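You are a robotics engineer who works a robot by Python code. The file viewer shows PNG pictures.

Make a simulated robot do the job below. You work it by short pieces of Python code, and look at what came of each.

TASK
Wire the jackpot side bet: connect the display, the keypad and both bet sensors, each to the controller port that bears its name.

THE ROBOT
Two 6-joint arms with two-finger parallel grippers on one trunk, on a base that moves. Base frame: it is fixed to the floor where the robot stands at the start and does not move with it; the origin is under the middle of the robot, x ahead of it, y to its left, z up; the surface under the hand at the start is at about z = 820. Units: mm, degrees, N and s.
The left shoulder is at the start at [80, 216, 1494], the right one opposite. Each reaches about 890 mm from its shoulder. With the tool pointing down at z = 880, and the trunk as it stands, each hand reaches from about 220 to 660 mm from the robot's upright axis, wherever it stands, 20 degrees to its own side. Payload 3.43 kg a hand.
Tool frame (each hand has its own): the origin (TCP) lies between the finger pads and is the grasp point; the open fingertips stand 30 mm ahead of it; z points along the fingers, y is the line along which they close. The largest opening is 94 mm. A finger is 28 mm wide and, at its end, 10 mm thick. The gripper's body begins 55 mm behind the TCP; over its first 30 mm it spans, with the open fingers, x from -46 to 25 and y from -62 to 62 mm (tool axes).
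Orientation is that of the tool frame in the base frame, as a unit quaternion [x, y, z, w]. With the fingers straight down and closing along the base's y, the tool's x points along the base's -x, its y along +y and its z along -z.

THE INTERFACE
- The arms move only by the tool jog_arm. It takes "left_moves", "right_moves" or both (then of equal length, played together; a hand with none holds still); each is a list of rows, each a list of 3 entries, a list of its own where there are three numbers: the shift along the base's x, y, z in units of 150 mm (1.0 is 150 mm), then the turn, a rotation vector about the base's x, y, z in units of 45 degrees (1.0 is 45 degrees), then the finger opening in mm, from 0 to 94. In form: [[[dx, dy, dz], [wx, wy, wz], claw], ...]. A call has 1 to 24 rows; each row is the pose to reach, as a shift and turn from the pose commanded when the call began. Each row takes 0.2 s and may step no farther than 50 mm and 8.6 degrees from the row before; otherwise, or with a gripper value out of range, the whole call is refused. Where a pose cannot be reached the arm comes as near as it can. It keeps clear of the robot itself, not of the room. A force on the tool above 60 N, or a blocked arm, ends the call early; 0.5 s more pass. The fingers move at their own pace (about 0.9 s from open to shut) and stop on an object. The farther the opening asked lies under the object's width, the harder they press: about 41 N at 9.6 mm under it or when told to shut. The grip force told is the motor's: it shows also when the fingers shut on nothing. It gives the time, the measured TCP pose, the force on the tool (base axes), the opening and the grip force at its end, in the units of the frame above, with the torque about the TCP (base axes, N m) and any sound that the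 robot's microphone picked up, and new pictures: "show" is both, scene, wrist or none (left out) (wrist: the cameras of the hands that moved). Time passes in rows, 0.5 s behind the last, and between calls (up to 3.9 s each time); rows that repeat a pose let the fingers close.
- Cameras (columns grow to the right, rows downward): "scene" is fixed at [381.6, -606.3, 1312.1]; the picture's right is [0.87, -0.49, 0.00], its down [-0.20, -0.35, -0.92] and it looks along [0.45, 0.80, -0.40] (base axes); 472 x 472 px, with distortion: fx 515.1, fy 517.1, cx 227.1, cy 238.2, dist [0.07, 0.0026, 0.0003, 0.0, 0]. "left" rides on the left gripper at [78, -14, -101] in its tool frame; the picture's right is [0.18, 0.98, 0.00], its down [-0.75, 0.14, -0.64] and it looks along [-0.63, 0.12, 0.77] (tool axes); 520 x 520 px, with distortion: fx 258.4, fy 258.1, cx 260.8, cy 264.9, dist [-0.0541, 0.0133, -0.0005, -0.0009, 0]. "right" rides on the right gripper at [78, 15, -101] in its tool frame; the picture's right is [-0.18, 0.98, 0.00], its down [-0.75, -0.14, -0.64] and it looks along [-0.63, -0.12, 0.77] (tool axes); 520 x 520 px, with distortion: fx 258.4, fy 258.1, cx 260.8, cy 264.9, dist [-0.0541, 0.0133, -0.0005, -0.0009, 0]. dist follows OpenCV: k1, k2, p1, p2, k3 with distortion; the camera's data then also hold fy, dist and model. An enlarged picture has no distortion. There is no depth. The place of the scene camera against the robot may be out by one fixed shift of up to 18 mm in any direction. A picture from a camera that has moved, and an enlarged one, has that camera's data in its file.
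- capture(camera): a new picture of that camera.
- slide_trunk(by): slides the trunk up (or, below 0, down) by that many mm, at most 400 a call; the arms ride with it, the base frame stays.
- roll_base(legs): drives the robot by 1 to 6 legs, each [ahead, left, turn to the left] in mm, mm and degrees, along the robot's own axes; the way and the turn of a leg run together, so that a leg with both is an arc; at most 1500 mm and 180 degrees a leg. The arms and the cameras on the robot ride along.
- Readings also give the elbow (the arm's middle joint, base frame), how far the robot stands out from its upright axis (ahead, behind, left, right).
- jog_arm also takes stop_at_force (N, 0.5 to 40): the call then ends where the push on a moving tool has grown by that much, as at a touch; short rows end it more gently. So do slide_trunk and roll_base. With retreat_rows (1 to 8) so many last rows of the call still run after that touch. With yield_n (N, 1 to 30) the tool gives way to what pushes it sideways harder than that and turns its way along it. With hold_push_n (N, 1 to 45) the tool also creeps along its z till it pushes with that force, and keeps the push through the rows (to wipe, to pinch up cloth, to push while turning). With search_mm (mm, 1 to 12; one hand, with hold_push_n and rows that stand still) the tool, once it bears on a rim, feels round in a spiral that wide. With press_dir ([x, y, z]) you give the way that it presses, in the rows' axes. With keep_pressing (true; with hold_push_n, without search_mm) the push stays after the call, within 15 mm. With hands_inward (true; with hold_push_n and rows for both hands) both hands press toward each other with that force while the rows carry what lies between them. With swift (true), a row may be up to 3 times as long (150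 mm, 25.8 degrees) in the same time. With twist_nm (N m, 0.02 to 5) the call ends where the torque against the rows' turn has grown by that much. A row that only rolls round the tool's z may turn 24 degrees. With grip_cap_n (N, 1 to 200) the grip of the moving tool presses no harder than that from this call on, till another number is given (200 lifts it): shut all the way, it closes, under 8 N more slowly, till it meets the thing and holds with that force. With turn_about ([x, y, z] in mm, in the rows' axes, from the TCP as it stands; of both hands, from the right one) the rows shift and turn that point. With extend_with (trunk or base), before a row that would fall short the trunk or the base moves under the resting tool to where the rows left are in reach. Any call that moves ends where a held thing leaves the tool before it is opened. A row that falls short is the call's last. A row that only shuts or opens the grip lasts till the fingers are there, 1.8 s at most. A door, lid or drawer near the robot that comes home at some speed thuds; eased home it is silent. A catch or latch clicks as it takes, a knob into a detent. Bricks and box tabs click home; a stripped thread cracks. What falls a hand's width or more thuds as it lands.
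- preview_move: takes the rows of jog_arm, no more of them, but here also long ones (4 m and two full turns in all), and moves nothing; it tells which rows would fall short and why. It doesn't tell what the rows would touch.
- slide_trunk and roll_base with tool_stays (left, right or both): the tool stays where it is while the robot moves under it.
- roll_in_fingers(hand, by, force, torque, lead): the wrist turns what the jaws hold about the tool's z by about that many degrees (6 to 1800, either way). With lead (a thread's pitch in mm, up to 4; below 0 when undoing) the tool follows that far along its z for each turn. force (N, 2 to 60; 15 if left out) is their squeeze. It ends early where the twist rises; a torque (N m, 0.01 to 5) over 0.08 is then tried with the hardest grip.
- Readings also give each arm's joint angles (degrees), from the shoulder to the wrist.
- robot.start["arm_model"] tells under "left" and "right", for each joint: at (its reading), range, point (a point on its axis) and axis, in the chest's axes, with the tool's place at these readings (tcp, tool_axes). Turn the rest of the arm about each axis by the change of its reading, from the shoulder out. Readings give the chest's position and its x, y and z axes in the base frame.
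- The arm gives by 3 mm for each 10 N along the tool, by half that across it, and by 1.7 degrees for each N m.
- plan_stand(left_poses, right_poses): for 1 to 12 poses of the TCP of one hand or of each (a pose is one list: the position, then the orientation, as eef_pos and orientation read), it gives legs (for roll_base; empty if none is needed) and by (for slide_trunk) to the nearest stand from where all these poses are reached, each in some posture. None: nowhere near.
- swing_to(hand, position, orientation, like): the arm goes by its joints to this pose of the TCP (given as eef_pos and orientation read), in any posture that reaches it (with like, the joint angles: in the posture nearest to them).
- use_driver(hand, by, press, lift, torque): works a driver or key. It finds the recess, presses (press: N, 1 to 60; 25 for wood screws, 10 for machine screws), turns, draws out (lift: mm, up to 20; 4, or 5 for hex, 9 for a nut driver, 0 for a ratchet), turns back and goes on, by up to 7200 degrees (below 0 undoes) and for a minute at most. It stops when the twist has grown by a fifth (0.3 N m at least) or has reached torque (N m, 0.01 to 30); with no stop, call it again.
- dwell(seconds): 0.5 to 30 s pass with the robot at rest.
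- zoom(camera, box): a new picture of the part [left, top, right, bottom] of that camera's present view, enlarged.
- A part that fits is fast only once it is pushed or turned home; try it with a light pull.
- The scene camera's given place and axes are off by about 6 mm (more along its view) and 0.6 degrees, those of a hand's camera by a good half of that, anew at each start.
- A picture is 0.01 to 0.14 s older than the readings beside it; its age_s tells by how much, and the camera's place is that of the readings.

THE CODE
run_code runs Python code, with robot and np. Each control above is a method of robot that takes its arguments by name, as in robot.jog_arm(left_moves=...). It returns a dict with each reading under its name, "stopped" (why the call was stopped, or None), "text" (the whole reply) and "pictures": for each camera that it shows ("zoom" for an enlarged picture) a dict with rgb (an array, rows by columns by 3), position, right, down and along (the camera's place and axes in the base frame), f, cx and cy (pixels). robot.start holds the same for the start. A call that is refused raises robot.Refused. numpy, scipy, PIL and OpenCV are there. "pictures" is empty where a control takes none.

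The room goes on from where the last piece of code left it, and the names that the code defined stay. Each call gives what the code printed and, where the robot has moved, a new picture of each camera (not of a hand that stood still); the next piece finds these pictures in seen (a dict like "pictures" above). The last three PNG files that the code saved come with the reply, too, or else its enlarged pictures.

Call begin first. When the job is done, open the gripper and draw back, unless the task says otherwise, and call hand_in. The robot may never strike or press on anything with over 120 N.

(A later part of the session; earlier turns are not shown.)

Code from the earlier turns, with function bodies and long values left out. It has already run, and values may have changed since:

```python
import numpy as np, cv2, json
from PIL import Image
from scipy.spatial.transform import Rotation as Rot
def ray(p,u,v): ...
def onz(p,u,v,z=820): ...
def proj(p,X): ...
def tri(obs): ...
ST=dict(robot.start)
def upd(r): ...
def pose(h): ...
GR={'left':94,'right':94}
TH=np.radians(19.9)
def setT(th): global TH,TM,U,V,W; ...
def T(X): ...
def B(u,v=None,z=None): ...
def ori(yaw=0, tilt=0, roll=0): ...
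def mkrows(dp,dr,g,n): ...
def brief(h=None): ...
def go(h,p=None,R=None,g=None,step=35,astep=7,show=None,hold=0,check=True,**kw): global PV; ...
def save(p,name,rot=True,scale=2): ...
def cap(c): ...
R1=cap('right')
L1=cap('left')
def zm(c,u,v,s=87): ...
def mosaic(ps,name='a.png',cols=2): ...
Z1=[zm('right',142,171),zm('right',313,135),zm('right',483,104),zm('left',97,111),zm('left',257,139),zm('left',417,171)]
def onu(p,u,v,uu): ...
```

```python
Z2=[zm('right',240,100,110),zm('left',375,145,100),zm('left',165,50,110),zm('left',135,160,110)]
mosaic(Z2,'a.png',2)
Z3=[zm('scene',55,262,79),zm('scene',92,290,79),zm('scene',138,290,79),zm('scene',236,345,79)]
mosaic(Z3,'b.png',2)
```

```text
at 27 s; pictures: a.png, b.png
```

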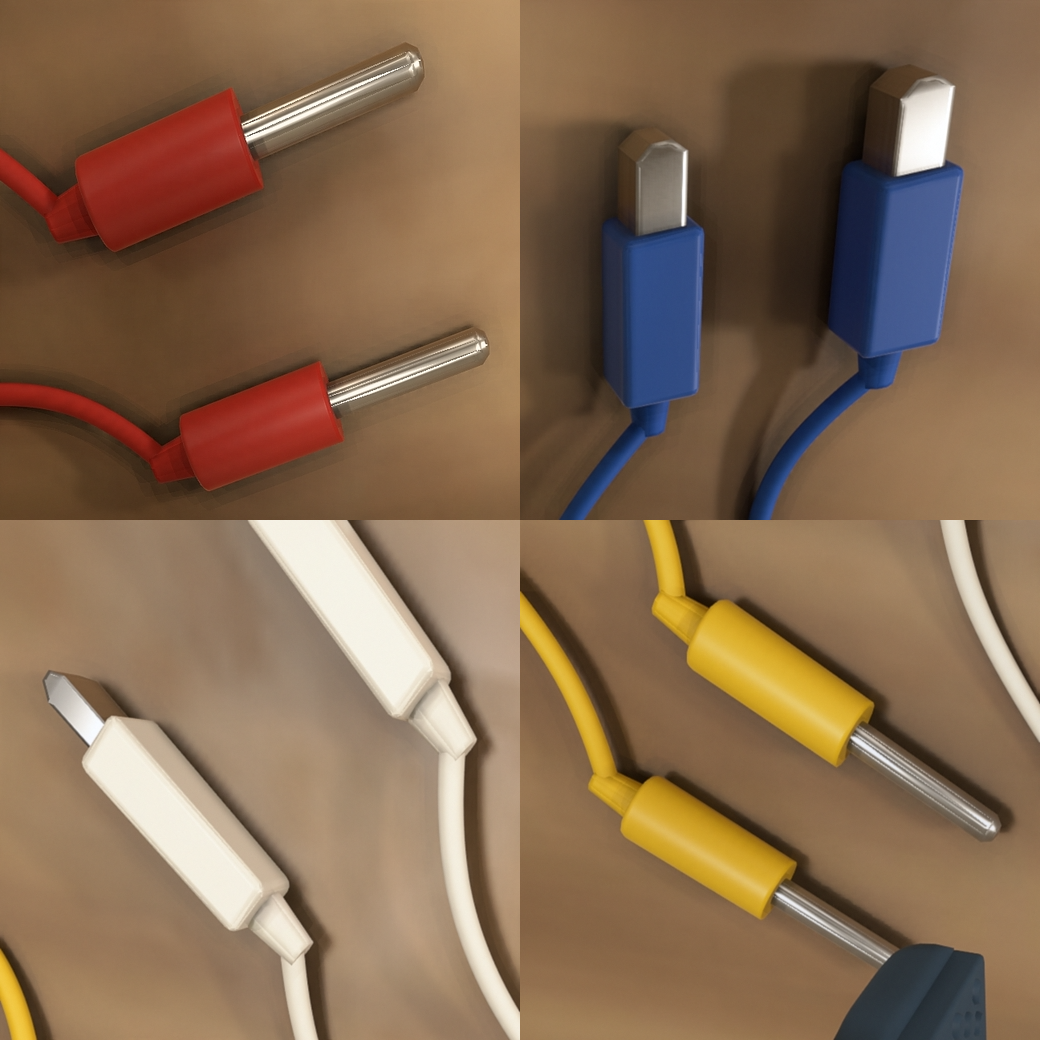

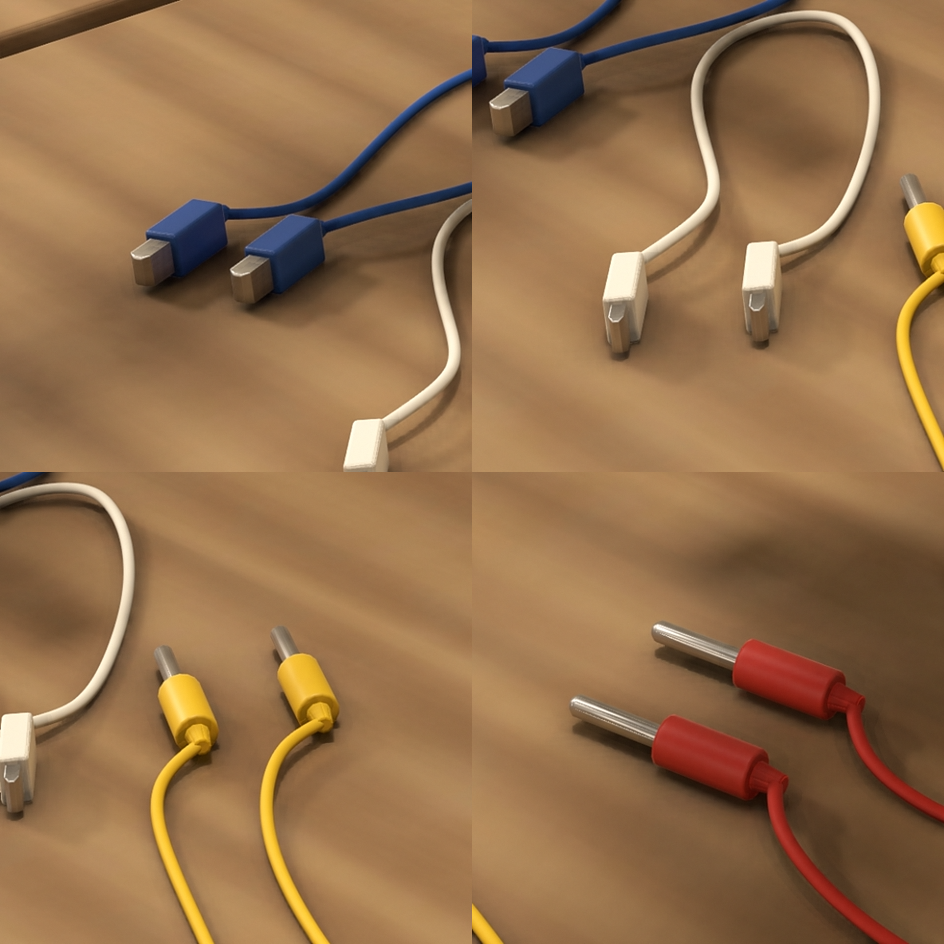

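```python
r=go('right',B(640,-400,1000),ori(0,20))
r=go('left',B(640,30,1000),ori(0,20))
r=upd(robot.roll_base(legs=[[135,0,0]]))
print(ST['stopped'],T(ST['chest position']),ST['stands out'])
r=upd(robot.slide_trunk(by=-50))
upd(robot.dwell(seconds=1))
brief();print(T(ST['chest position']))
PORT=dict(s1=[914,343,860],d=[914,127,860],cd=[915,-60,860],cs1=[915,-130,860],cs2=[915,-201,860],ck=[915,-272,860],k=[916,-457,860],s2=[917,-665,860])
PORT={k:B(v) for k,v in PORT.items()}
def blob(z,uv,rmax=70):
    g=cv2.GaussianBlur(z['rgb'].astype(np.float32).mean(2),(0,0),1.0)
    u,v=int(uv[0]),int(uv[1])
    win=g[max(0,v-90):v+90,max(0,u-90):u+90]
    hi=np.percentile(win,75);lo=np.percentile(win,1)
    if hi-lo<35: return None
    m=(g<lo+0.4*(hi-lo)).astype(np.uint8)
    n,lab,st,cen=cv2.connectedComponentsWithStats(m)
    best=None
    for i in range(1,n):
        x,y,w,h,a=st[i]
        if a<80 or x==0 or y==0 or x+w>=g.shape[1] or y+h>=g.shape[0]: continue
        pts=np.argwhere(lab==i)[:,::-1].astype(np.int32)
        sol=a/max(1,cv2.contourArea(cv2.convexHull(pts)))
        d=np.linalg.norm(cen[i]-uv)
        if sol>0.97 and d<rmax and (best is None or d<best[0]): best=(d,cen[i],a)
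    return best
OBS=[]
def survey(c,names=None,rec=True):
    p=cap(c);out=[]
    for k,X in PORT.items():
        if names and k not in names: continue
        Xc=X-p['position']
        if Xc@p['along']<0.55*np.linalg.norm(Xc) or np.linalg.norm(Xc)>(480 if c!='scene' else 2000): continue
        uv=proj(p,X)
        n=472 if c=='scene' else 520
        if not(15<uv[0]<n-15 and 15<uv[1]<(300 if c!='scene' else n-15)): continue
        z=zm(c,*uv,87 if c!='scene' else 79)
        b=blob(z,proj(z,X))
        if b is None: continue
        o=dict(c=c,k=k,z={a:b_ for a,b_ in z.items() if a!='rgb'},uv=b[1],a=b[2],t=ST['clock'])
        if rec: OBS.append(o)
        im=z['rgb'].copy();cv2.drawMarker(im,tuple(int(round(x)) for x in b[1]),(0,255,0),cv2.MARKER_CROSS,20,1)
        cv2.putText(im,k,(5,30),0,1,(0,255,0),2)
        out.append(cv2.resize(im,(260,260),interpolation=cv2.INTER_AREA))
    return out
ims=survey('right')+survey('left')
if ims: mosaic(ims,'a.png',4)
```

```text
None [ 266.28 -201.89 1493.9 ] [536.0, 400.0, 349.0, 346.0]
left T [772.77  31.23 951.  ] yaw/tilt/roll [ 0.04 19.71 -0.31] F [0.07 0.19 0.6 ] w 94.0 gf 0.1 J [2.9, 1.2, 0.0, 106.3, 1.2, -87.8, -2.6] stop None
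right T [ 775.81 -397.83  948.2 ] yaw/tilt/roll [ 0.04 19.94  0.36] F [ 0.19 -0.07  0.1 ] w 93.9 gf 0.1 J [-2.8, 1.8, 0.0, 105.5, -0.6, -87.4, 2.7] stop None
[ 265.66 -202.73 1443.9 ]
at 34 s; pictures: scene, right, left, a.png
```

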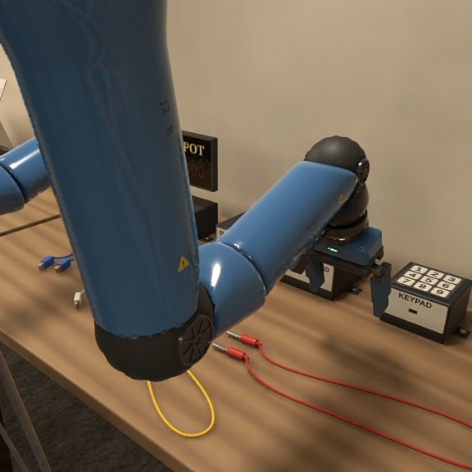

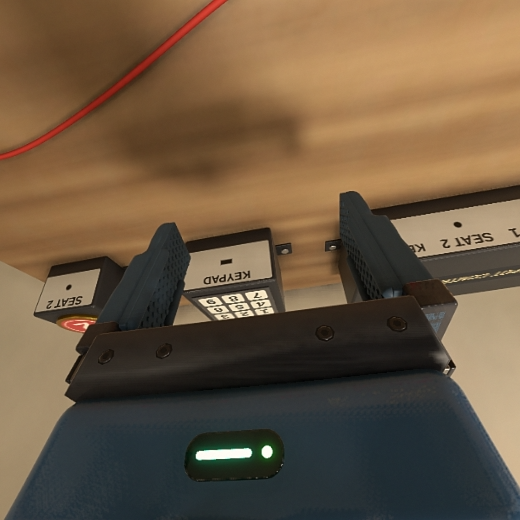

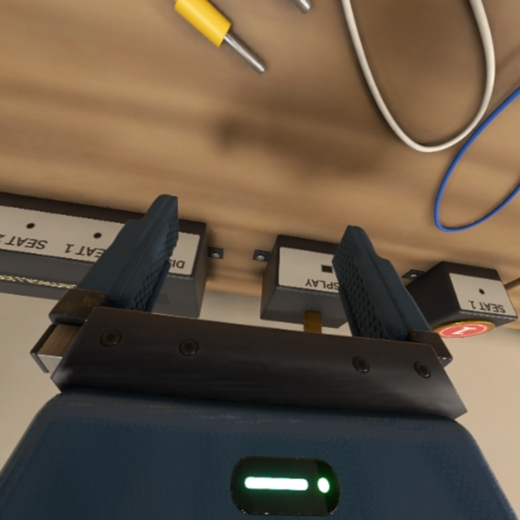

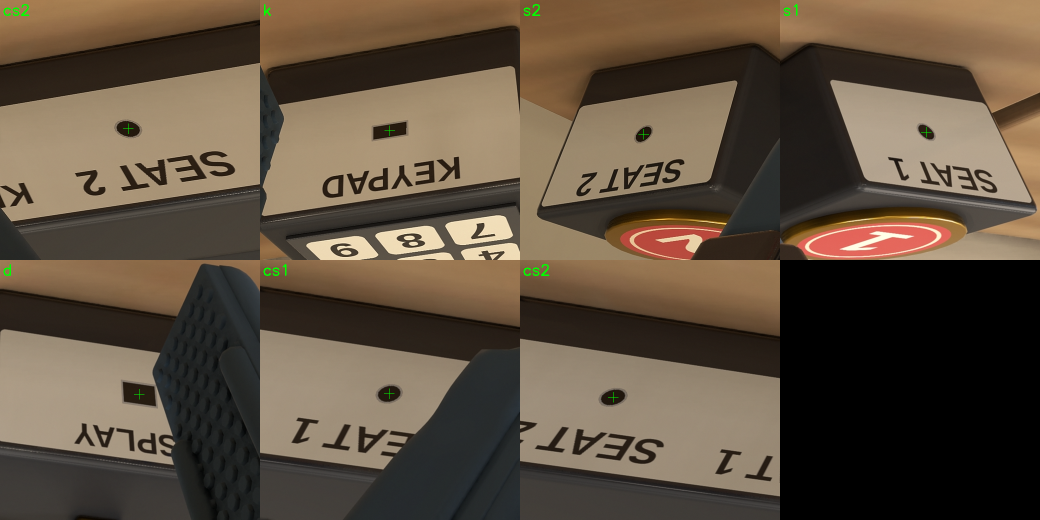

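```python
ims=[]
for (u,v,z,y,t,ro) in [(850,-460,930,0,25,0),(850,-620,935,0,25,0),(830,-560,960,-25,40,0),(820,-560,960,30,40,0),(800,-380,1000,-30,35,15),(840,-300,930,20,40,-15),(860,-230,930,0,10,0),(780,-280,1020,25,35,0),(850,-330,930,-20,45,0)]:
    try:
        go('right',B(u,v,z),ori(y,t,ro));upd(robot.dwell(seconds=0.6))
    except RuntimeError: continue
    brief('right');ims+=survey('right')
mosaic(ims,'a.png',7)
go('right',B(680,-480,980),ori(0,15))
ims=[]
for (u,v,z,y,t,ro) in [(850,125,930,0,25,0),(850,290,935,0,25,0),(830,230,960,25,40,0),(820,230,960,-30,40,0),(800,60,1000,30,35,-15),(840,-30,930,-20,40,15),(860,-90,930,0,10,0),(780,-60,1020,-25,35,0),(850,0,930,20,45,0)]:
    try:
        go('left',B(u,v,z),ori(y,t,ro));upd(robot.dwell(seconds=0.6))
    except RuntimeError: continue
    brief('left');ims+=survey('left')
mosaic(ims,'b.png',7)
```

```text
right T [ 849.99 -459.98  928.5 ] yaw/tilt/roll [ 0.03 24.74 -0.01] F [0.37 0.72 0.4 ] w 93.9 gf 0.1 J [6.0, 10.3, 0.0, 90.0, 2.7, -75.7, -6.2] stop None
right T [ 848.84 -619.73  938.7 ] yaw/tilt/roll [ 0.16 25.22 -0.  ] F [-0.13 -0.06 -0.1 ] w 93.9 gf 0.0 J [25.9, 17.6, 0.0, 81.7, 11.0, -76.6, -26.5] stop None
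right T [ 832.81 -560.01  960.1 ] yaw/tilt/roll [-25.19  40.01   0.22] F [-0.14 -0.69  1.2 ] w 93.9 gf 0.1 J [13.4, 3.9, 0.0, 98.5, -8.3, -63.2, 13.0] stop None
right T [ 819.24 -559.89  959.6 ] yaw/tilt/roll [29.87 39.99 -0.25] F [ 0.09 -0.35 -0.3 ] w 93.9 gf 0.0 J [30.0, 9.6, 0.0, 91.2, 34.4, -79.8, -59.9] stop None
right T [ 798.72 -380.38  999.8 ] yaw/tilt/roll [-29.76  35.15  15.21] F [ 0.09 -0.35 -0.3 ] w 93.9 gf 0.2 J [-9.8, -1.7, 0.0, 112.8, -12.1, -75.1, 43.7] stop None
right T [ 840.06 -300.27  930.3 ] yaw/tilt/roll [ 19.74  40.17 -15.01] F [ 0.42 -0.9  -0.3 ] w 93.9 gf 0.1 J [-17.0, 2.9, 0.0, 93.2, -11.7, -55.1, -5.2] stop None
right T [ 860.69 -228.29  928.4 ] yaw/tilt/roll [ 0.3   9.73 -0.34] F [-0.54 -0.02 -0.1 ] w 93.9 gf 0.1 J [-21.4, 27.1, 0.0, 68.1, -3.7, -86.2, 21.1] stop None
right T [ 781.14 -279.69 1021.  ] yaw/tilt/roll [24.8  34.97  0.23] F [-0.48 -0.15  0.4 ] w 93.9 gf 0.1 J [-14.8, 0.4, 0.0, 115.7, 6.1, -81.6, -8.9] stop None
right T [ 848.   -332.39  929.7 ] yaw/tilt/roll [-19.79  45.28  -0.04] F [-0.34  0.23  0.1 ] w 93.9 gf 0.0 J [-20.1, 5.5, 0.0, 88.8, -31.4, -60.6, 47.1] stop None
left T [850.7  124.58 930.7 ] yaw/tilt/roll [-0.09 24.97 -0.02] F [0.05 0.73 0.5 ] w 94.0 gf 0.0 J [14.9, 12.3, 0.0, 87.5, 6.4, -75.6, -15.2] stop None
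left T [847.39 290.83 934.5 ] yaw/tilt/roll [-0.21 25.08 -0.02] F [-0.4  -0.81 -0.2 ] w 94.0 gf 0.0 J [33.7, 23.8, 0.0, 71.6, 14.1, -74.6, -35.0] stop None
left T [829.74 228.84 960.5 ] yaw/tilt/roll [25.14 40.    0.27] F [-0.55  0.84  0.  ] w 94.0 gf 0.1 J [23.6, 7.2, 0.0, 94.5, -1.2, -61.7, 1.6] stop None
left T [821.79 232.46 958.  ] yaw/tilt/roll [-29.78  40.17  -0.3 ] F [-0.85  0.31 -1.2 ] w 94.0 gf 0.1 J [38.2, 16.8, 0.0, 81.2, 37.1, -82.4, -67.6] stop None
left T [ 800.19   60.55 1000.8 ] yaw/tilt/roll [ 29.99  34.97 -14.84] F [-0.37 -0.72 -0.8 ] w 94.0 gf 0.1 J [4.2, -2.0, 0.0, 113.6, -3.6, -74.1, 30.3] stop None
left T [841.96 -31.78 928.2 ] yaw/tilt/roll [-20.13  39.84  14.88] F [-0.26 -0.44  0.2 ] w 94.0 gf 0.1 J [-6.2, 0.7, 0.0, 95.7, -2.7, -54.3, -18.5] stop None
left T [856.98 -89.87 931.6 ] yaw/tilt/roll [0.1 9.9 0. ] F [0.08 0.5  0.4 ] w 94.0 gf 0.1 J [-12.2, 21.8, 0.0, 77.1, -2.2, -89.1, 12.4] stop None
left T [ 780.64  -58.4  1019.7 ] yaw/tilt/roll [-24.73  34.93   0.32] F [ 0.55  0.33 -0.3 ] w 94.0 gf 0.1 J [-4.4, -1.2, 0.0, 117.3, 11.4, -83.0, -18.5] stop None
left T [850.58  -0.02 929.8 ] yaw/tilt/roll [19.29 45.39 -0.18] F [ 0.99  0.39 -0.5 ] w 94.0 gf 0.0 J [-9.7, 2.7, 0.0, 92.0, -24.6, -55.8, 35.9] stop None
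at 80 s; pictures: scene, right, left, a.png, b.png
```

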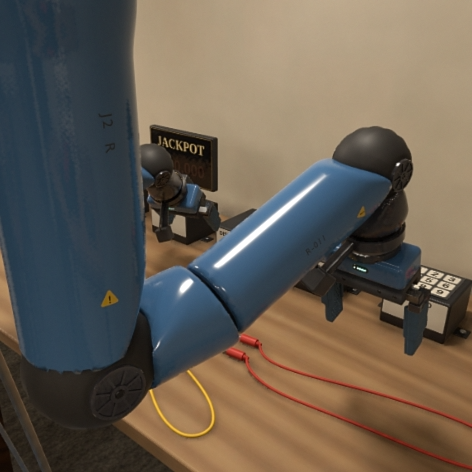

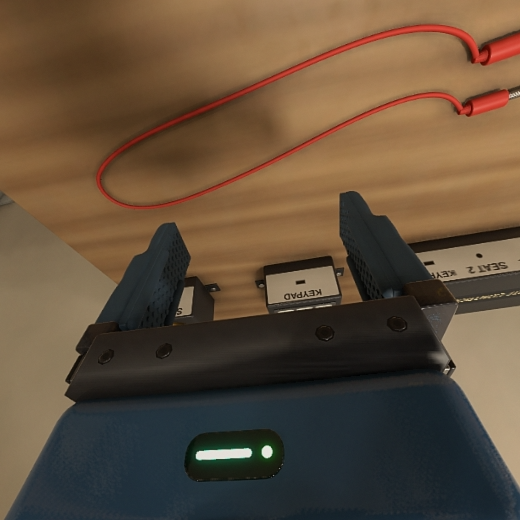

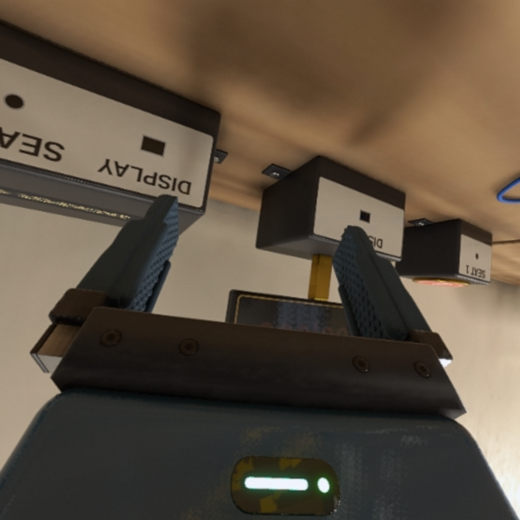

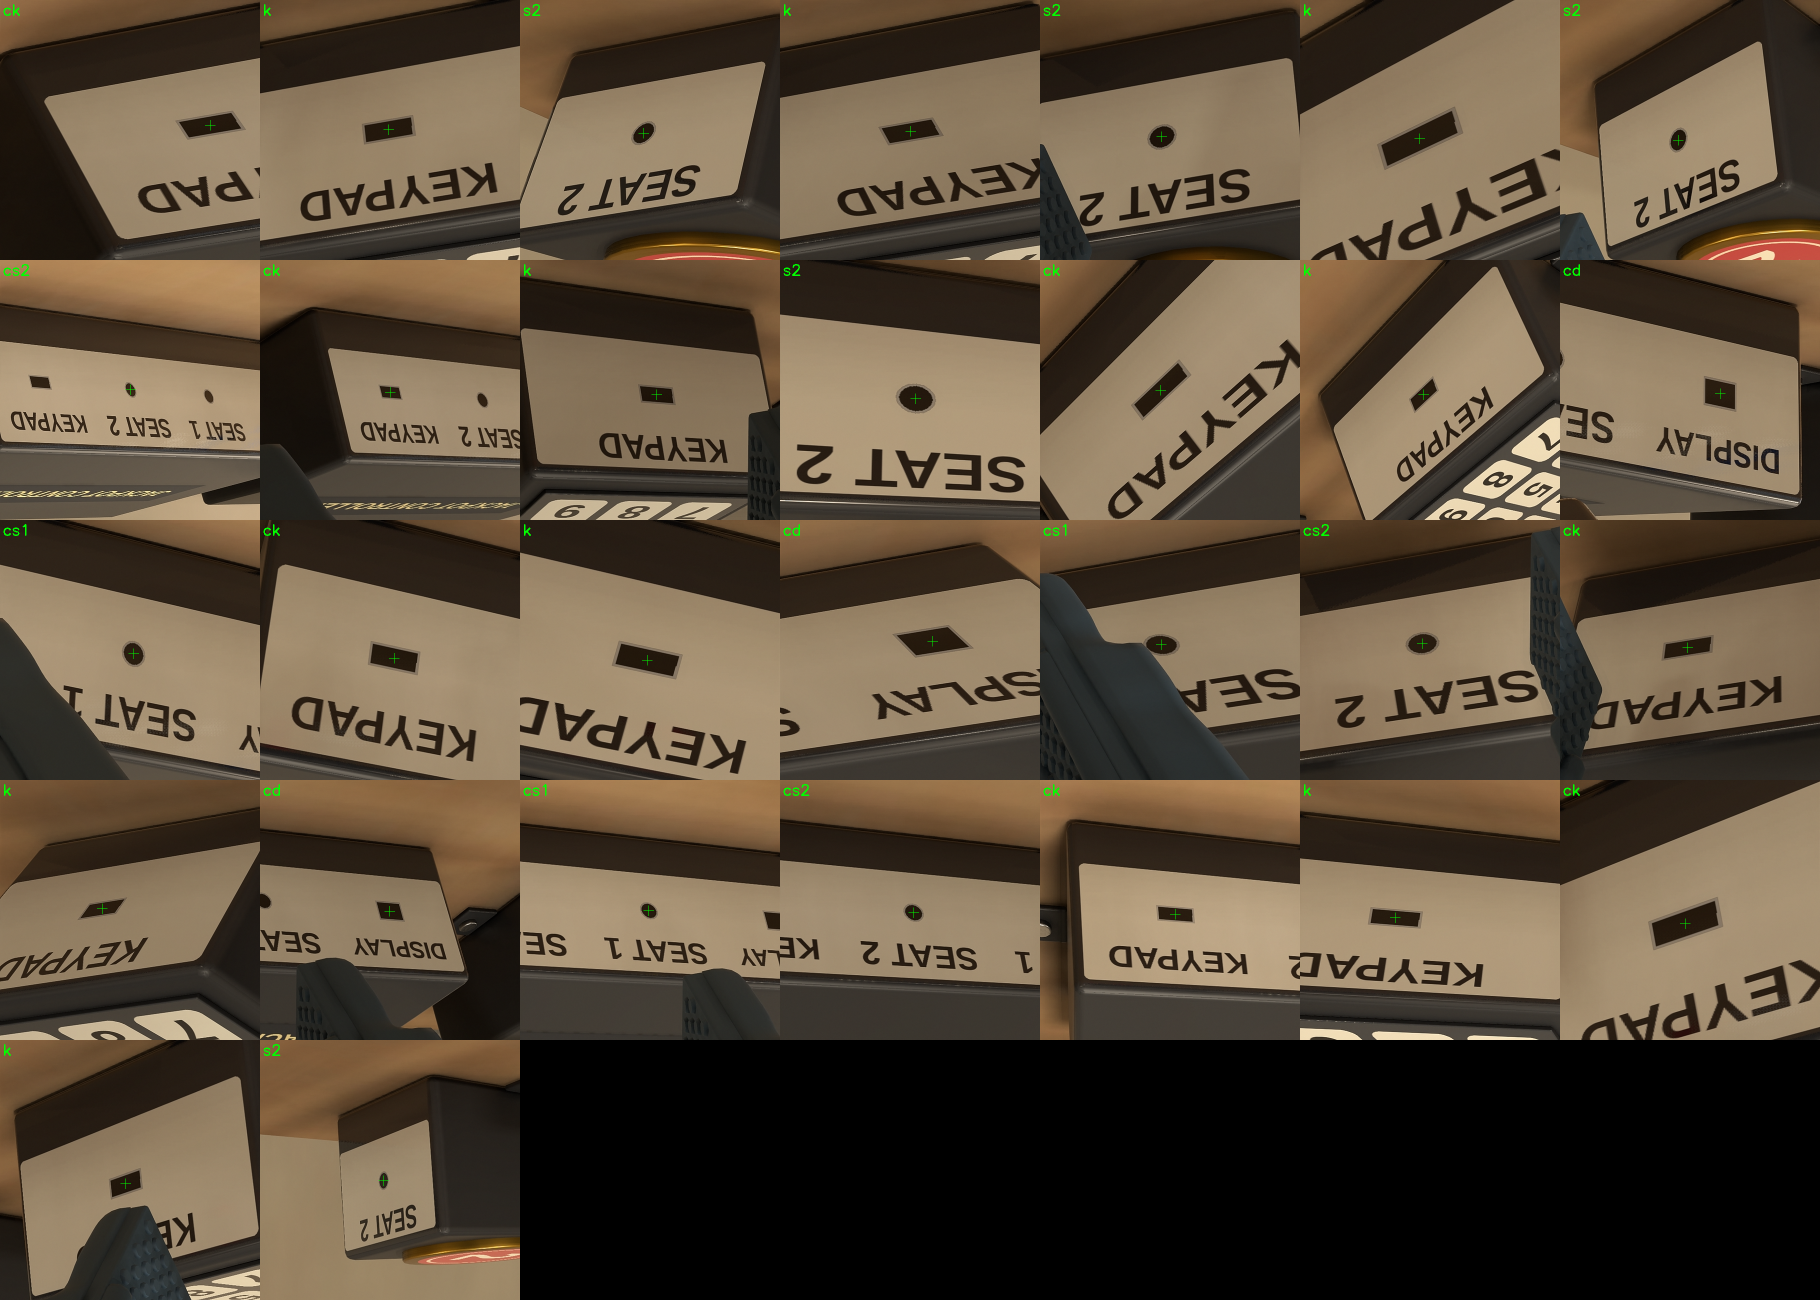

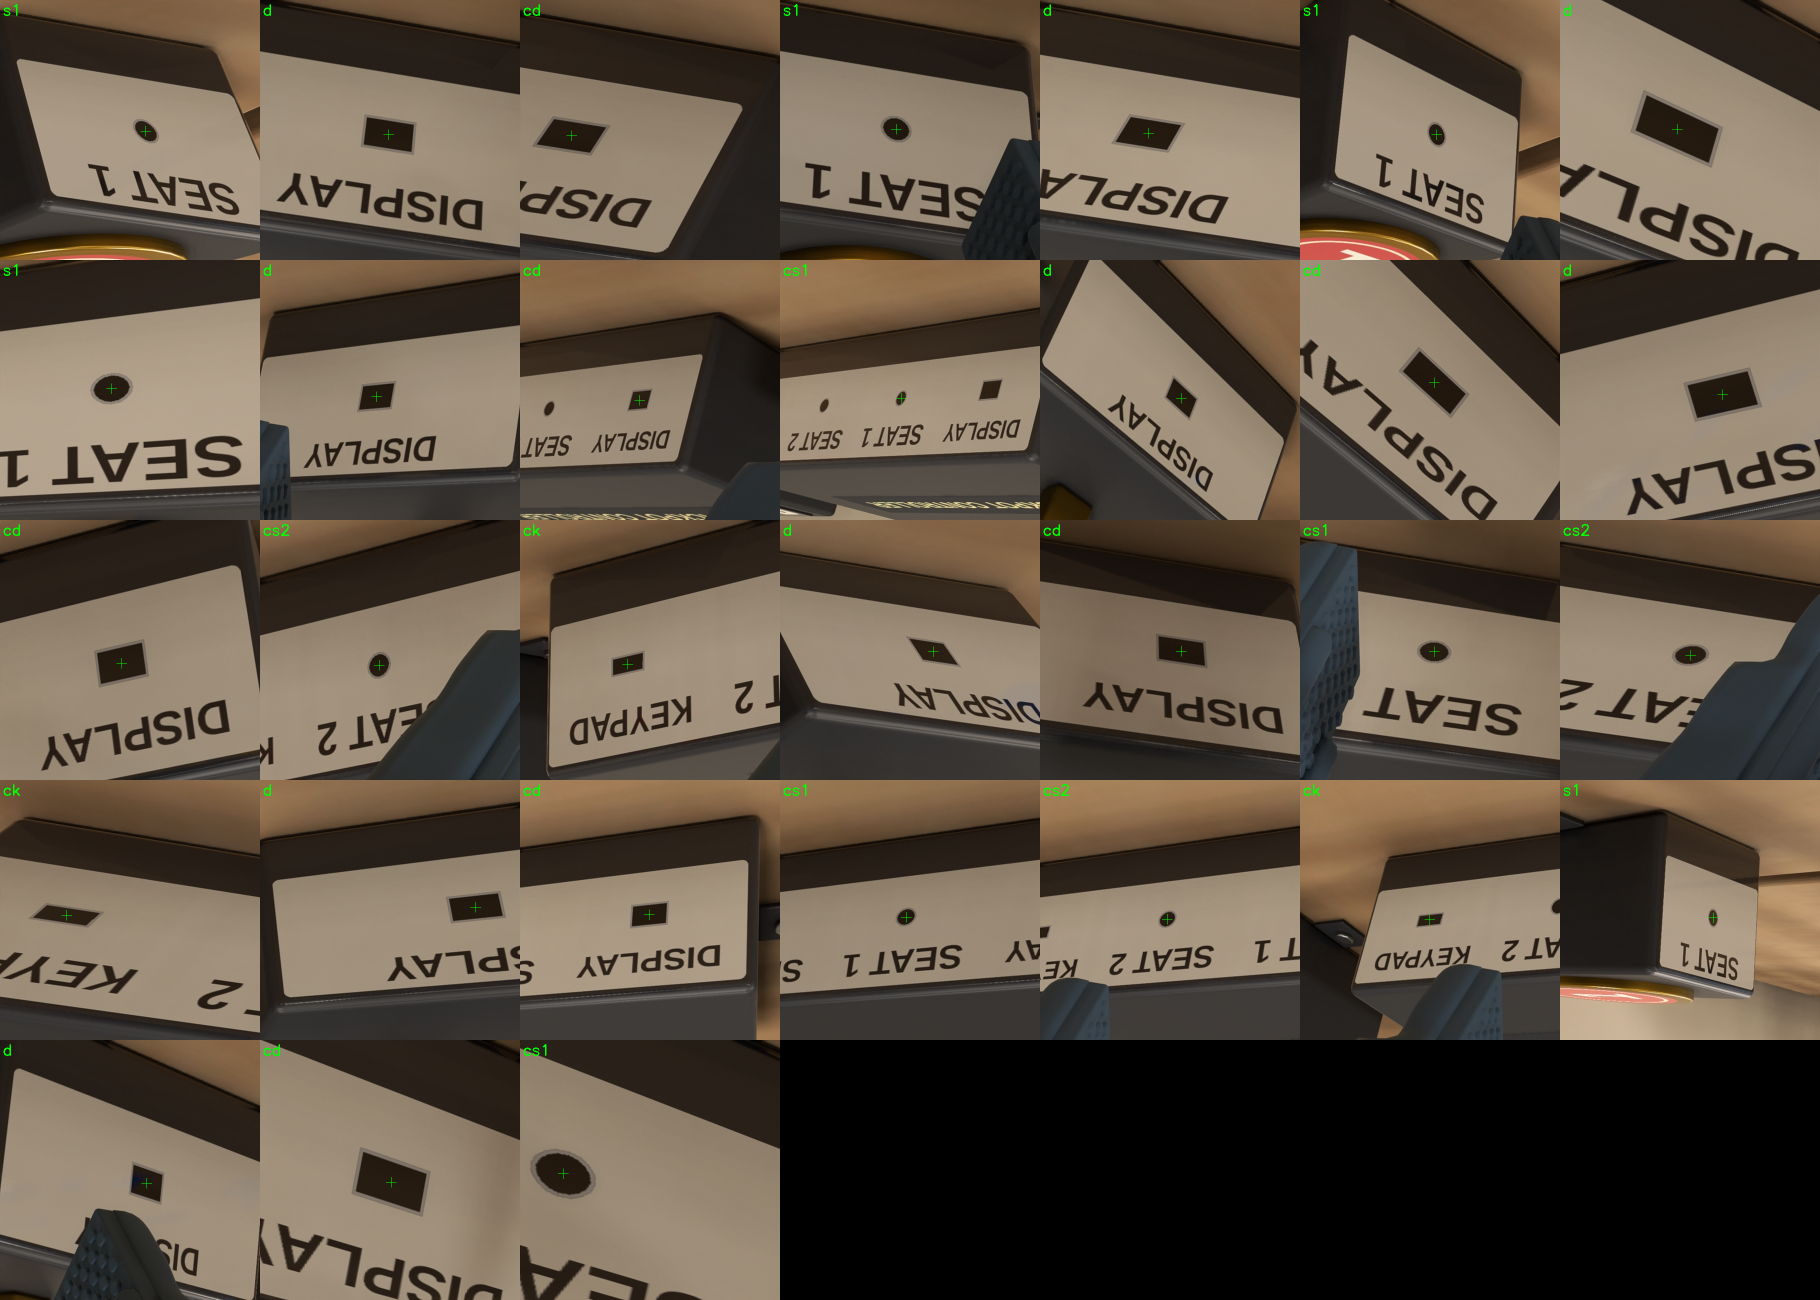

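```python
from scipy.optimize import least_squares
def camM(z):
    M=np.array([z['right'],z['down'],z['along']],float);u,s,vt=np.linalg.svd(M);return u@vt
def fixcam(z,x):
    M=camM(z);q=dict(z)
    q['position']=np.array(z['position'])+x[:3]@M
    M2=Rot.from_rotvec(np.radians(x[3:6])).as_matrix()@M
    q['right'],q['down'],q['along']=M2
    return q
def pinh(z,X):
    c=np.array([z['right'],z['down'],z['along']])@(X-z['position'])
    return np.array([z['f']*c[0]/c[2]+z['cx'],z['f']*c[1]/c[2]+z['cy']])
names=list(PORT)
def BA(sp=0.8,sr=0.18):
    views=sorted({(o['c'],o['t']) for o in OBS if o['c']!='scene'})
    cams=['left','right','scene']
    x0=np.r_[np.zeros(18),np.array([PORT[k] for k in names]).ravel(),np.zeros(6*len(views))]
    def res(x):
        r=[]
        for o in OBS:
            ci=cams.index(o['c']);dx=x[6*ci:6*ci+6].copy()
            if o['c']!='scene':
                vi=views.index((o['c'],o['t']));dx+=x[42+6*vi:48+6*vi]
            z=fixcam(o['z'],dx);i=names.index(o['k'])
            r.extend((pinh(z,x[18+3*i:21+3*i])-o['uv'])/0.7)
        r.extend(x[:18]/np.r_[[3]*3,[.4]*3,[3]*3,[.4]*3,[10]*3,[.7]*3])
        r.extend(x[42:]/np.tile([sp]*3+[sr]*3,len(views)))
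        return np.array(r)
    s=least_squares(res,x0,loss='soft_l1',f_scale=2.0)
    return s,views
s,views=BA()
x=s.x;cov=np.linalg.inv(s.jac.T@s.jac);sd=np.sqrt(np.diag(cov))
print('L',x[:6],sd[:6]);print('R',x[6:12],sd[6:12])
for i,k in enumerate(names): print(k,T(x[18+3*i:21+3*i]),sd[18+3*i:21+3*i])
print('view rms',x[42:].reshape(-1,6).std(0),'pix rms',s.fun[:2*len(OBS)].std()*.7,np.abs(s.fun[:2*len(OBS)]).max()*.7)
```

```text
L [ 0.04 -2.6   0.71 -0.28  0.3  -0.08] [0.77 1.05 0.79 0.17 0.11 0.1 ]
R [ 0.69 -1.11 -4.34  0.06 -0.22 -0.24] [0.79 1.09 0.81 0.18 0.11 0.1 ]
s1 [903.96 334.81 862.68] [1.14 1.13 1.31]
d [905.93 124.78 862.55] [0.83 0.75 1.04]
cd [907.29 -60.43 862.63] [0.71 0.72 0.97]
cs1 [ 907.74 -130.32  862.67] [0.68 0.72 0.96]
cs2 [ 908.22 -200.13  862.74] [0.68 0.73 0.97]
ck [ 908.82 -269.98  862.69] [0.68 0.75 0.97]
k [ 910.16 -454.67  862.8 ] [0.76 0.84 1.05]
s2 [ 911.29 -663.68  863.14] [1.41 0.98 1.33]
view rms [0.33 0.29 0.42 0.05 0.05 0.05] pix rms 0.08840536663928372 0.3442195716610854
at 80 s; pictures: none, as the robot has not moved
```

```python
s,views=BA(0.4,0.07)
x=s.x;cov=np.linalg.inv(s.jac.T@s.jac);sd=np.sqrt(np.diag(cov))
print('L',x[:6],sd[:6]);print('R',x[6:12],sd[6:12])
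CAL={'left':x[:6].copy(),'right':x[6:12].copy(),'scene':np.zeros(6)}
PORT={k:x[18+3*i:21+3*i].copy() for i,k in enumerate(names)}
A=np.array([PORT[k] for k in names]);d=np.linalg.svd(A-A.mean(0))[2][0];d*=np.sign(d[1])
setT(np.arctan2(-d[0],d[1]));print(np.degrees(TH))
for i,k in enumerate(names): print(k,T(PORT[k]),sd[18+3*i:21+3*i])
print('view rms',x[42:].reshape(-1,6).std(0),'pix rms',s.fun[:2*len(OBS)].std()*.7)
def zc(c,u,v,s=87): return fixcam(zm(c,u,v,s),CAL[c])
def capc(c): return fixcam(cap(c),CAL[c])
def look(c,X,s=87):
    p=capc(c);return zc(c,*proj(p,X),s)
# port sizes
for k,c in [('cd','left'),('cs1','left'),('k','right'),('ck','right')]:
    z=look(c,PORT[k]);g=z['rgb'].astype(np.float32).mean(2)
    vv,ww=np.meshgrid(np.arange(12,-12,-.05),np.arange(9,-9,-.05))
    X=PORT[k]+vv[...,None]*V+ww[...,None]*W
    uv=proj(z,X.reshape(-1,3)).reshape(*vv.shape,2).astype(np.float32)
    im=cv2.remap(z['rgb'],uv[...,0],uv[...,1],cv2.INTER_CUBIC)
    gg=im.mean(2);m=gg<(gg.min()+np.median(gg))/2
    n,lab,st,cen=cv2.connectedComponentsWithStats(m.astype(np.uint8));i=lab[180,240];print(k,st[i][2:4]*.05)
# white/blue plugs from earlier zooms
zb=fixcam(Z2[1],CAL['left']);zw=fixcam(Z2[2],CAL['left']);zy=fixcam(Z2[3],CAL['left']);zr=fixcam(Z2[0],CAL['right'])
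for zt in (822,830):
  print('red',[T(onz(zr,*p,zt+7)) for p in [(420,62),(246,138),(92,204),(232,88),(262,188)]])
```

```text
L [ 0.07 -2.7   0.86 -0.31  0.31 -0.11] [0.43 0.59 0.43 0.08 0.06 0.05]
R [ 0.56 -1.64 -4.52  0.13 -0.19 -0.26] [0.47 0.62 0.45 0.09 0.06 0.05]
20.30079092154993
s1 [906.37 328.49 862.58] [0.61 0.6  0.71]
d [906.87 118.45 862.31] [0.42 0.4  0.57]
cd [906.83 -66.76 862.36] [0.4  0.39 0.55]
cs1 [ 906.85 -136.65  862.33] [0.38 0.39 0.55]
cs2 [ 906.89 -206.54  862.34] [0.39 0.4  0.55]
ck [ 907.   -276.47  862.27] [0.39 0.41 0.55]
k [ 906.86 -461.3   862.46] [0.41 0.46 0.59]
s2 [ 906.33 -670.41  862.89] [0.77 0.57 0.75]
view rms [0.3  0.34 0.42 0.03 0.03 0.04] pix rms 0.16403465993129185
cd [13.1  9.1]
cs1 [7.7  7.65]
k [13.45  5.75]
ck [13.45  5.75]
red [array([ 659.23, -240.63,  829.  ]), array([ 663.15, -269.77,  829.  ]), array([ 666.68, -297.24,  829.  ]), array([ 656.61, -270.35,  829.  ]), array([ 670.06, -268.85,  829.  ])]
red [array([ 659.06, -240.93,  837.  ]), array([ 662.84, -269.08,  837.  ]), array([ 666.25, -295.6 ,  837.  ]), array([ 656.52, -269.63,  837.  ]), array([ 669.51, -268.18,  837.  ])]
at 80 s; pictures: 217_zoom.png, 219_zoom.png, 221_zoom.png
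```

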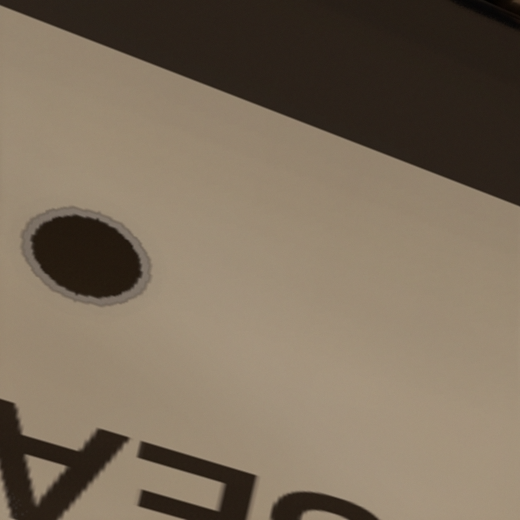

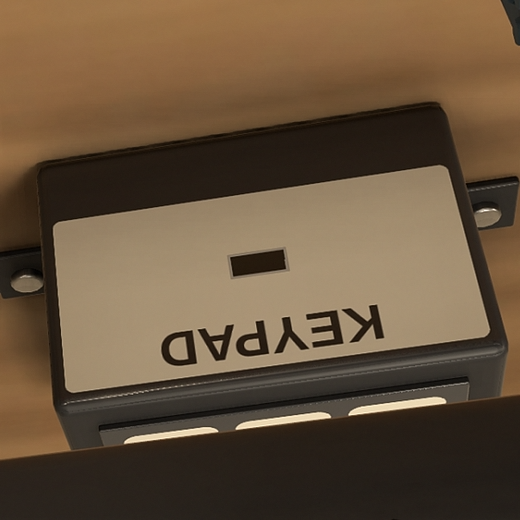

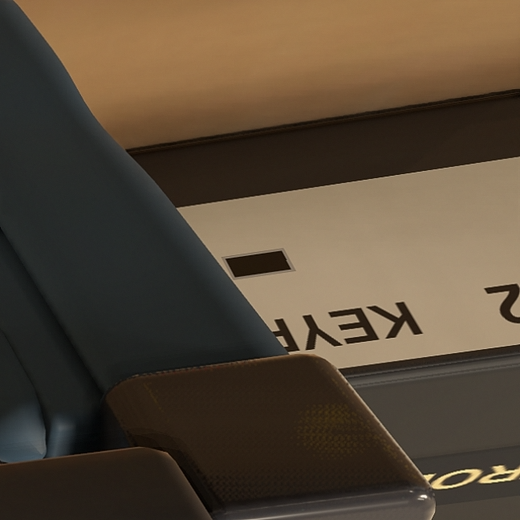

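```python
go('left',B(720,200,960),ori(0,0),g=30)
go('left',B(700,300,875),ori(0,0));upd(robot.dwell(seconds=0.6));brief('left')
p,R_=pose('left')
r=go('left',p+[0,0,-35],step=2.5,check=False,stop_at_force=3);print(r['text'])
upd(robot.dwell(seconds=0.6));brief('left')
go('left',pose('left')[0]+[0,0,50])
go('left',B(675,195,900),ori(0,0),g=60);upd(robot.dwell(seconds=0.6));brief('left')
```

```text
left T [699.03 300.65 877.  ] yaw/tilt/roll [-0.02  0.11 -0.02] F [-0.4   0.36 -1.  ] w 29.7 gf 0.0 J [39.6, 16.5, 0.0, 75.7, 0.1, -92.0, -39.2] stop None
STOPPED stopped in row 12 (left hand): the force on the tool changed by as much as was asked; the commanded pose now lies on the row's line, as far along as the tool got
clock: 87.0
left_eef_pos: [552.2, 525.4, 850.3]
left_orientation: [-0.176, 0.984, 0.0, 0.001]
left_wrist_force: [0.4, 1.1, 0.6]
left_torque: [0.0, 0.03, -0.03]
left_gripper_width: 29.6
left_grip_force: 0.0
left_joint angles: [39.6, 17.1, 0.0, 69.8, 0.1, -86.8, -39.2]
left_elbow: [392.6, 255.4, 1109.4]
right_eef_pos: [803.5, -219.5, 979.6]
right_orientation: [-0.171, 0.976, 0.024, 0.129]
right_wrist_force: [-0.3, 0.0, -0.7]
right_torque: [0.04, -0.01, 0.01]
right_gripper_width: 93.9
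right_grip_force: 0.1
right_joint angles: [12.7, -8.2, 0.0, 122.5, 3.4, -99.6, -11.7]
right_elbow: [449.1, -275.1, 1080.2]
left joints allow a turn about the tool's z of: [130.0, -210.0]
trunk travel left (down, up): [-776.0, 64.0]
robot x, y, heading: [317.5, -100.4, 19.8]
stands out: [486.0, 400.0, 561.0, 346.0]
chest position: [318.7, -98.8, 1445.4]
chest axes: [[0.9405, 0.3399, -0.0001], [-0.3399, 0.9405, 0.0], [0.0001, 0.0001, 1.0]]
stopped in row 12 (left hand): the force on the tool changed by as much as was asked; the commanded pose now lies on the row's line, as far along as the tool got
left T [700.15 301.09 850.3 ] yaw/tilt/roll [-0.02  0.11 -0.02] F [-1.19  0.23  0.3 ] w 29.6 gf 0.1 J [39.6, 17.1, 0.0, 69.8, 0.1, -86.8, -39.3] stop None
left T [672.82 193.48 897.9 ] yaw/tilt/roll [-0.02 -0.    0.  ] F [-0.86 -0.32  0.4 ] w 59.7 gf 0.2 J [29.4, 3.2, 0.0, 97.0, 0.0, -100.3, -28.9] stop None
at 90 s; pictures: scene, left
```

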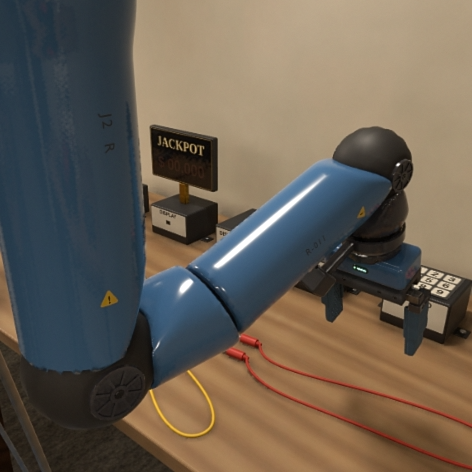

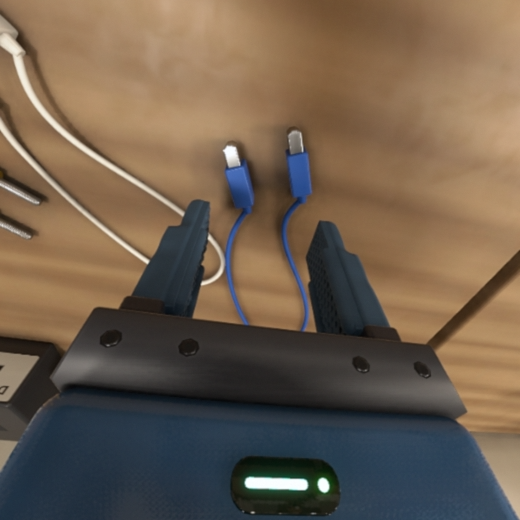

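```python
za=zc('left',297,165,87);zb2=zc('left',238,178,87)
def grid(z,sc=2,step=50):
    im=cv2.resize(z['rgb'] if isinstance(z,dict) else z,None,fx=sc,fy=sc,interpolation=cv2.INTER_CUBIC)
    n=im.shape[0]//sc
    for i in range(0,n,step):
        cv2.line(im,(i*sc,0),(i*sc,12),(0,255,0),1);cv2.putText(im,str(i),(i*sc+2,24),0,0.45,(0,255,0),1)
        cv2.line(im,(0,i*sc),(12,i*sc),(0,255,0),1);cv2.putText(im,str(i),(14,i*sc+5),0,0.45,(0,255,0),1)
    return im
mosaic([za,zb2,zb],'a.png',3)
```

```text
at 90 s; pictures: a.png
```

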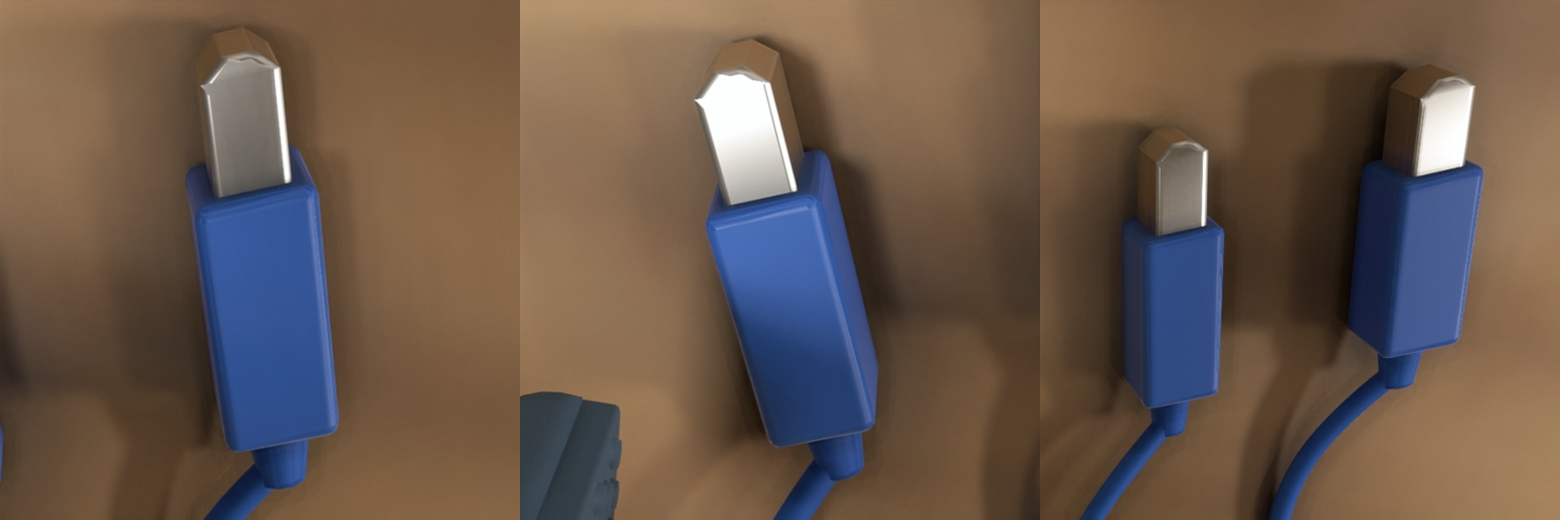

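```python
for n,a,b in [('fl',(200,203),(365,180)),('fr',(319,186),(444,166)),('rr',(339,432),(421,343)),('rl',(227,452),(343,358)),('cl',(203,88),(381,98)),('cr',(281,68),(435,86)),('tip',(242,55),(413,78)),('boot',(284,487),(359,388))]:
    X,e=tri([(za,*a),(zb,*b)]);print('B1',n,T(X),e)
for n,a,b in [('fl',(187,217),(115,237)),('fr',(298,193),(185,226)),('rr',(354,428),(179,395)),('rl',(253,449),(109,408)),('cl',(175,99),(117,164)),('cr',(250,82),(168,150)),('tip',(210,71),(145,142))]:
    X,e=tri([(zb2,*a),(zb,*b)]);print('B2',n,T(X),e)
```

```text
B1 fl [637.21 202.68 834.53] [0.78, 0.78]
B1 fr [633.42 214.57 833.63] [0.93, 0.93]
B1 rr [658.4  224.17 836.09] [0.72, 0.72]
B1 rl [662.97 212.16 836.33] [0.72, 0.72]
B1 cl [626.7  200.54 832.17] [1.0, 1.0]
B1 cr [623.65 207.89 832.08] [0.86, 0.86]
B1 tip [623.18 203.67 832.61] [0.79, 0.79]
B1 boot [669.01 221.53 829.47] [0.81, 0.81]
B2 fl [651.76 165.82 837.42] [1.08, 1.08]
B2 fr [648.39 177.14 834.81] [0.74, 0.74]
B2 rr [673.96 187.33 835.5 ] [0.63, 0.63]
B2 rl [678.22 175.92 836.22] [0.82, 0.82]
B2 cl [641.96 163.32 832.85] [0.62, 0.62]
B2 cr [638.88 170.71 832.47] [0.77, 0.77]
B2 tip [638.44 166.56 832.8 ] [0.8, 0.8]
at 90 s; pictures: none, as the robot has not moved
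```

```python
def settle(t=0.6): return upd(robot.dwell(seconds=t))
def gop(h,p,R,g=None,tol=0.5,n=3,**kw):
    r=go(h,p,R,g,**kw)
    for i in range(n):
        if r['stopped']: return r
        settle(0.5);p0,R0=pose(h)
        if np.linalg.norm(p0-p)<tol and np.degrees((R*R0.inv()).magnitude())<0.25: break
        r=go(h,p,R,check=False)
    return r
def grip(h,g,cap_=None,n=3):
    GR[h]=g
    kw={} if cap_ is None else dict(grip_cap_n=cap_)
    r=upd(robot.jog_arm(**{h+'_moves':[[[0,0,0],[0,0,0],g]]*n},**kw))
    if r['stopped']: print('STOPPED',r['stopped'])
    return r
gop('left',B(648,213.4,885),ori(20.7),g=30);brief('left')
z1=look('left',B(648,213.4,830),130)
gop('left',B(648,213.4,860.8),ori(20.7));brief('left')
z2=look('left',B(648,213.4,830),130)
mosaic([z1,z2],'a.png')
```

```text
left T [649.36 214.21 886.6 ] yaw/tilt/roll [20.81 -0.28  0.23] F [ 0.39 -0.68 -0.8 ] w 29.5 gf 0.1 J [33.8, 1.4, 0.0, 96.7, -0.3, -98.3, -12.5] stop None
left T [648.98 215.21 860.5 ] yaw/tilt/roll [20.45 -0.    0.  ] F [ 0.44  0.05 -1.1 ] w 29.5 gf 0.1 J [34.1, 1.4, 0.0, 92.0, 0.0, -93.4, -13.2] stop None
at 98 s; pictures: scene, left, a.png
```

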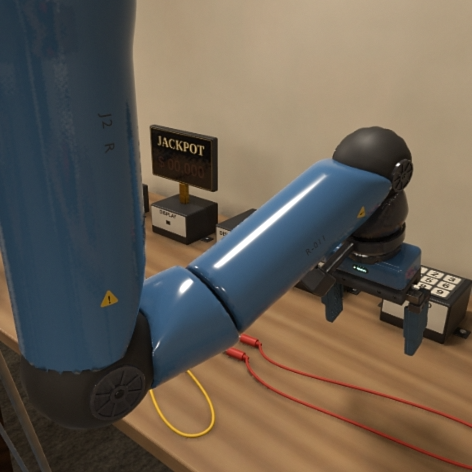

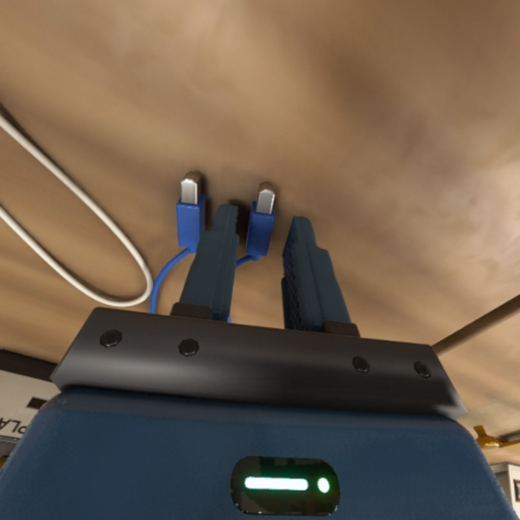

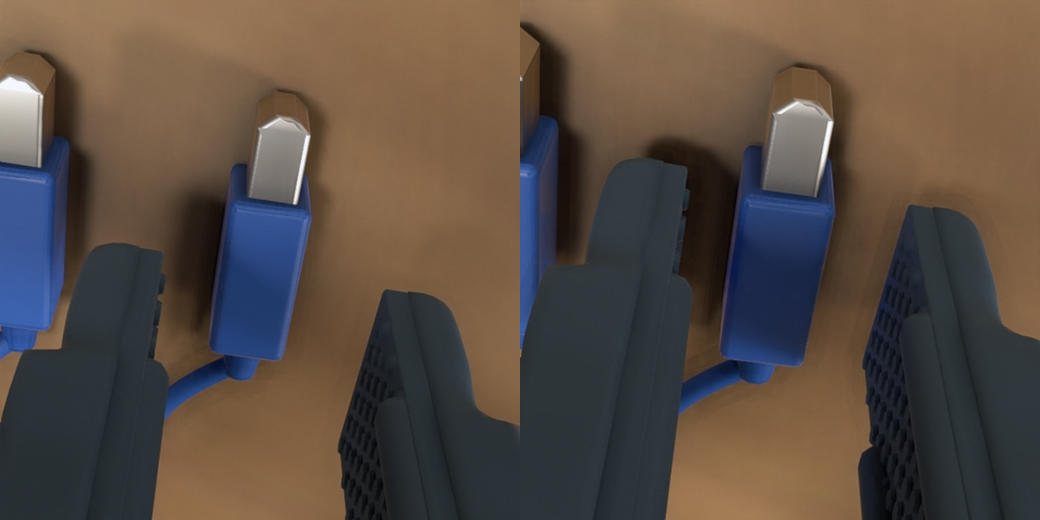

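```python
grip('left',0,12,n=6);brief('left')
z1=look('left',B(648,213.4,830),130)
go('left',pose('left')[0]+[0,0,30]);brief('left')
z2=look('left',pose('left')[0]-[0,0,30],130)
mosaic([z1,z2],'a.png')
def at(C,R,off):  # TCP position that puts tool-frame point off at C
    return np.array(C)-R.apply(off)
def pv(h,p,R):
    p0,R0=pose(h);dp=p-p0;dr=(R*R0.inv()).as_rotvec()
    return robot.preview_move(**{h+'_moves':mkrows(dp,dr,GR[h],12)})['text']
for ro in (52,-52):
    Rt=ori(-90,0,ro);print(ro,T(Rt.apply([0,0,1])),pv('left',at(B(700,280,850),Rt,[0,0,30]),Rt))
```

```text
left T [648.28 215.04 859.5 ] yaw/tilt/roll [20.3   0.04  0.11] F [ 0.28 -0.1   0.6 ] w 12.3 gf 11.9 J [34.0, 1.4, 0.0, 92.0, -0.1, -93.4, -13.2] stop None
left T [648.23 214.63 889.3 ] yaw/tilt/roll [20.3   0.04  0.11] F [ 0.06 -0.98 -0.1 ] w 12.3 gf 11.4 J [34.1, 1.3, 0.0, 97.5, -0.1, -98.8, -13.2] stop None
52 [ 0.79  0.   -0.62] every row is in reach
-52 [-0.79 -0.   -0.62] left hand would fall short: row 9, 10, 11, 12 (row 9: the arm is stretched; short by 11.0 mm and 11.0 degrees; no clear posture reaches the last pose from here; it does with the base 300.0 mm ahead and 0.0 to the left; with extend_with the robot looks for a place from which the rows are in reach)
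at 102 s; pictures: scene, left, a.png
```

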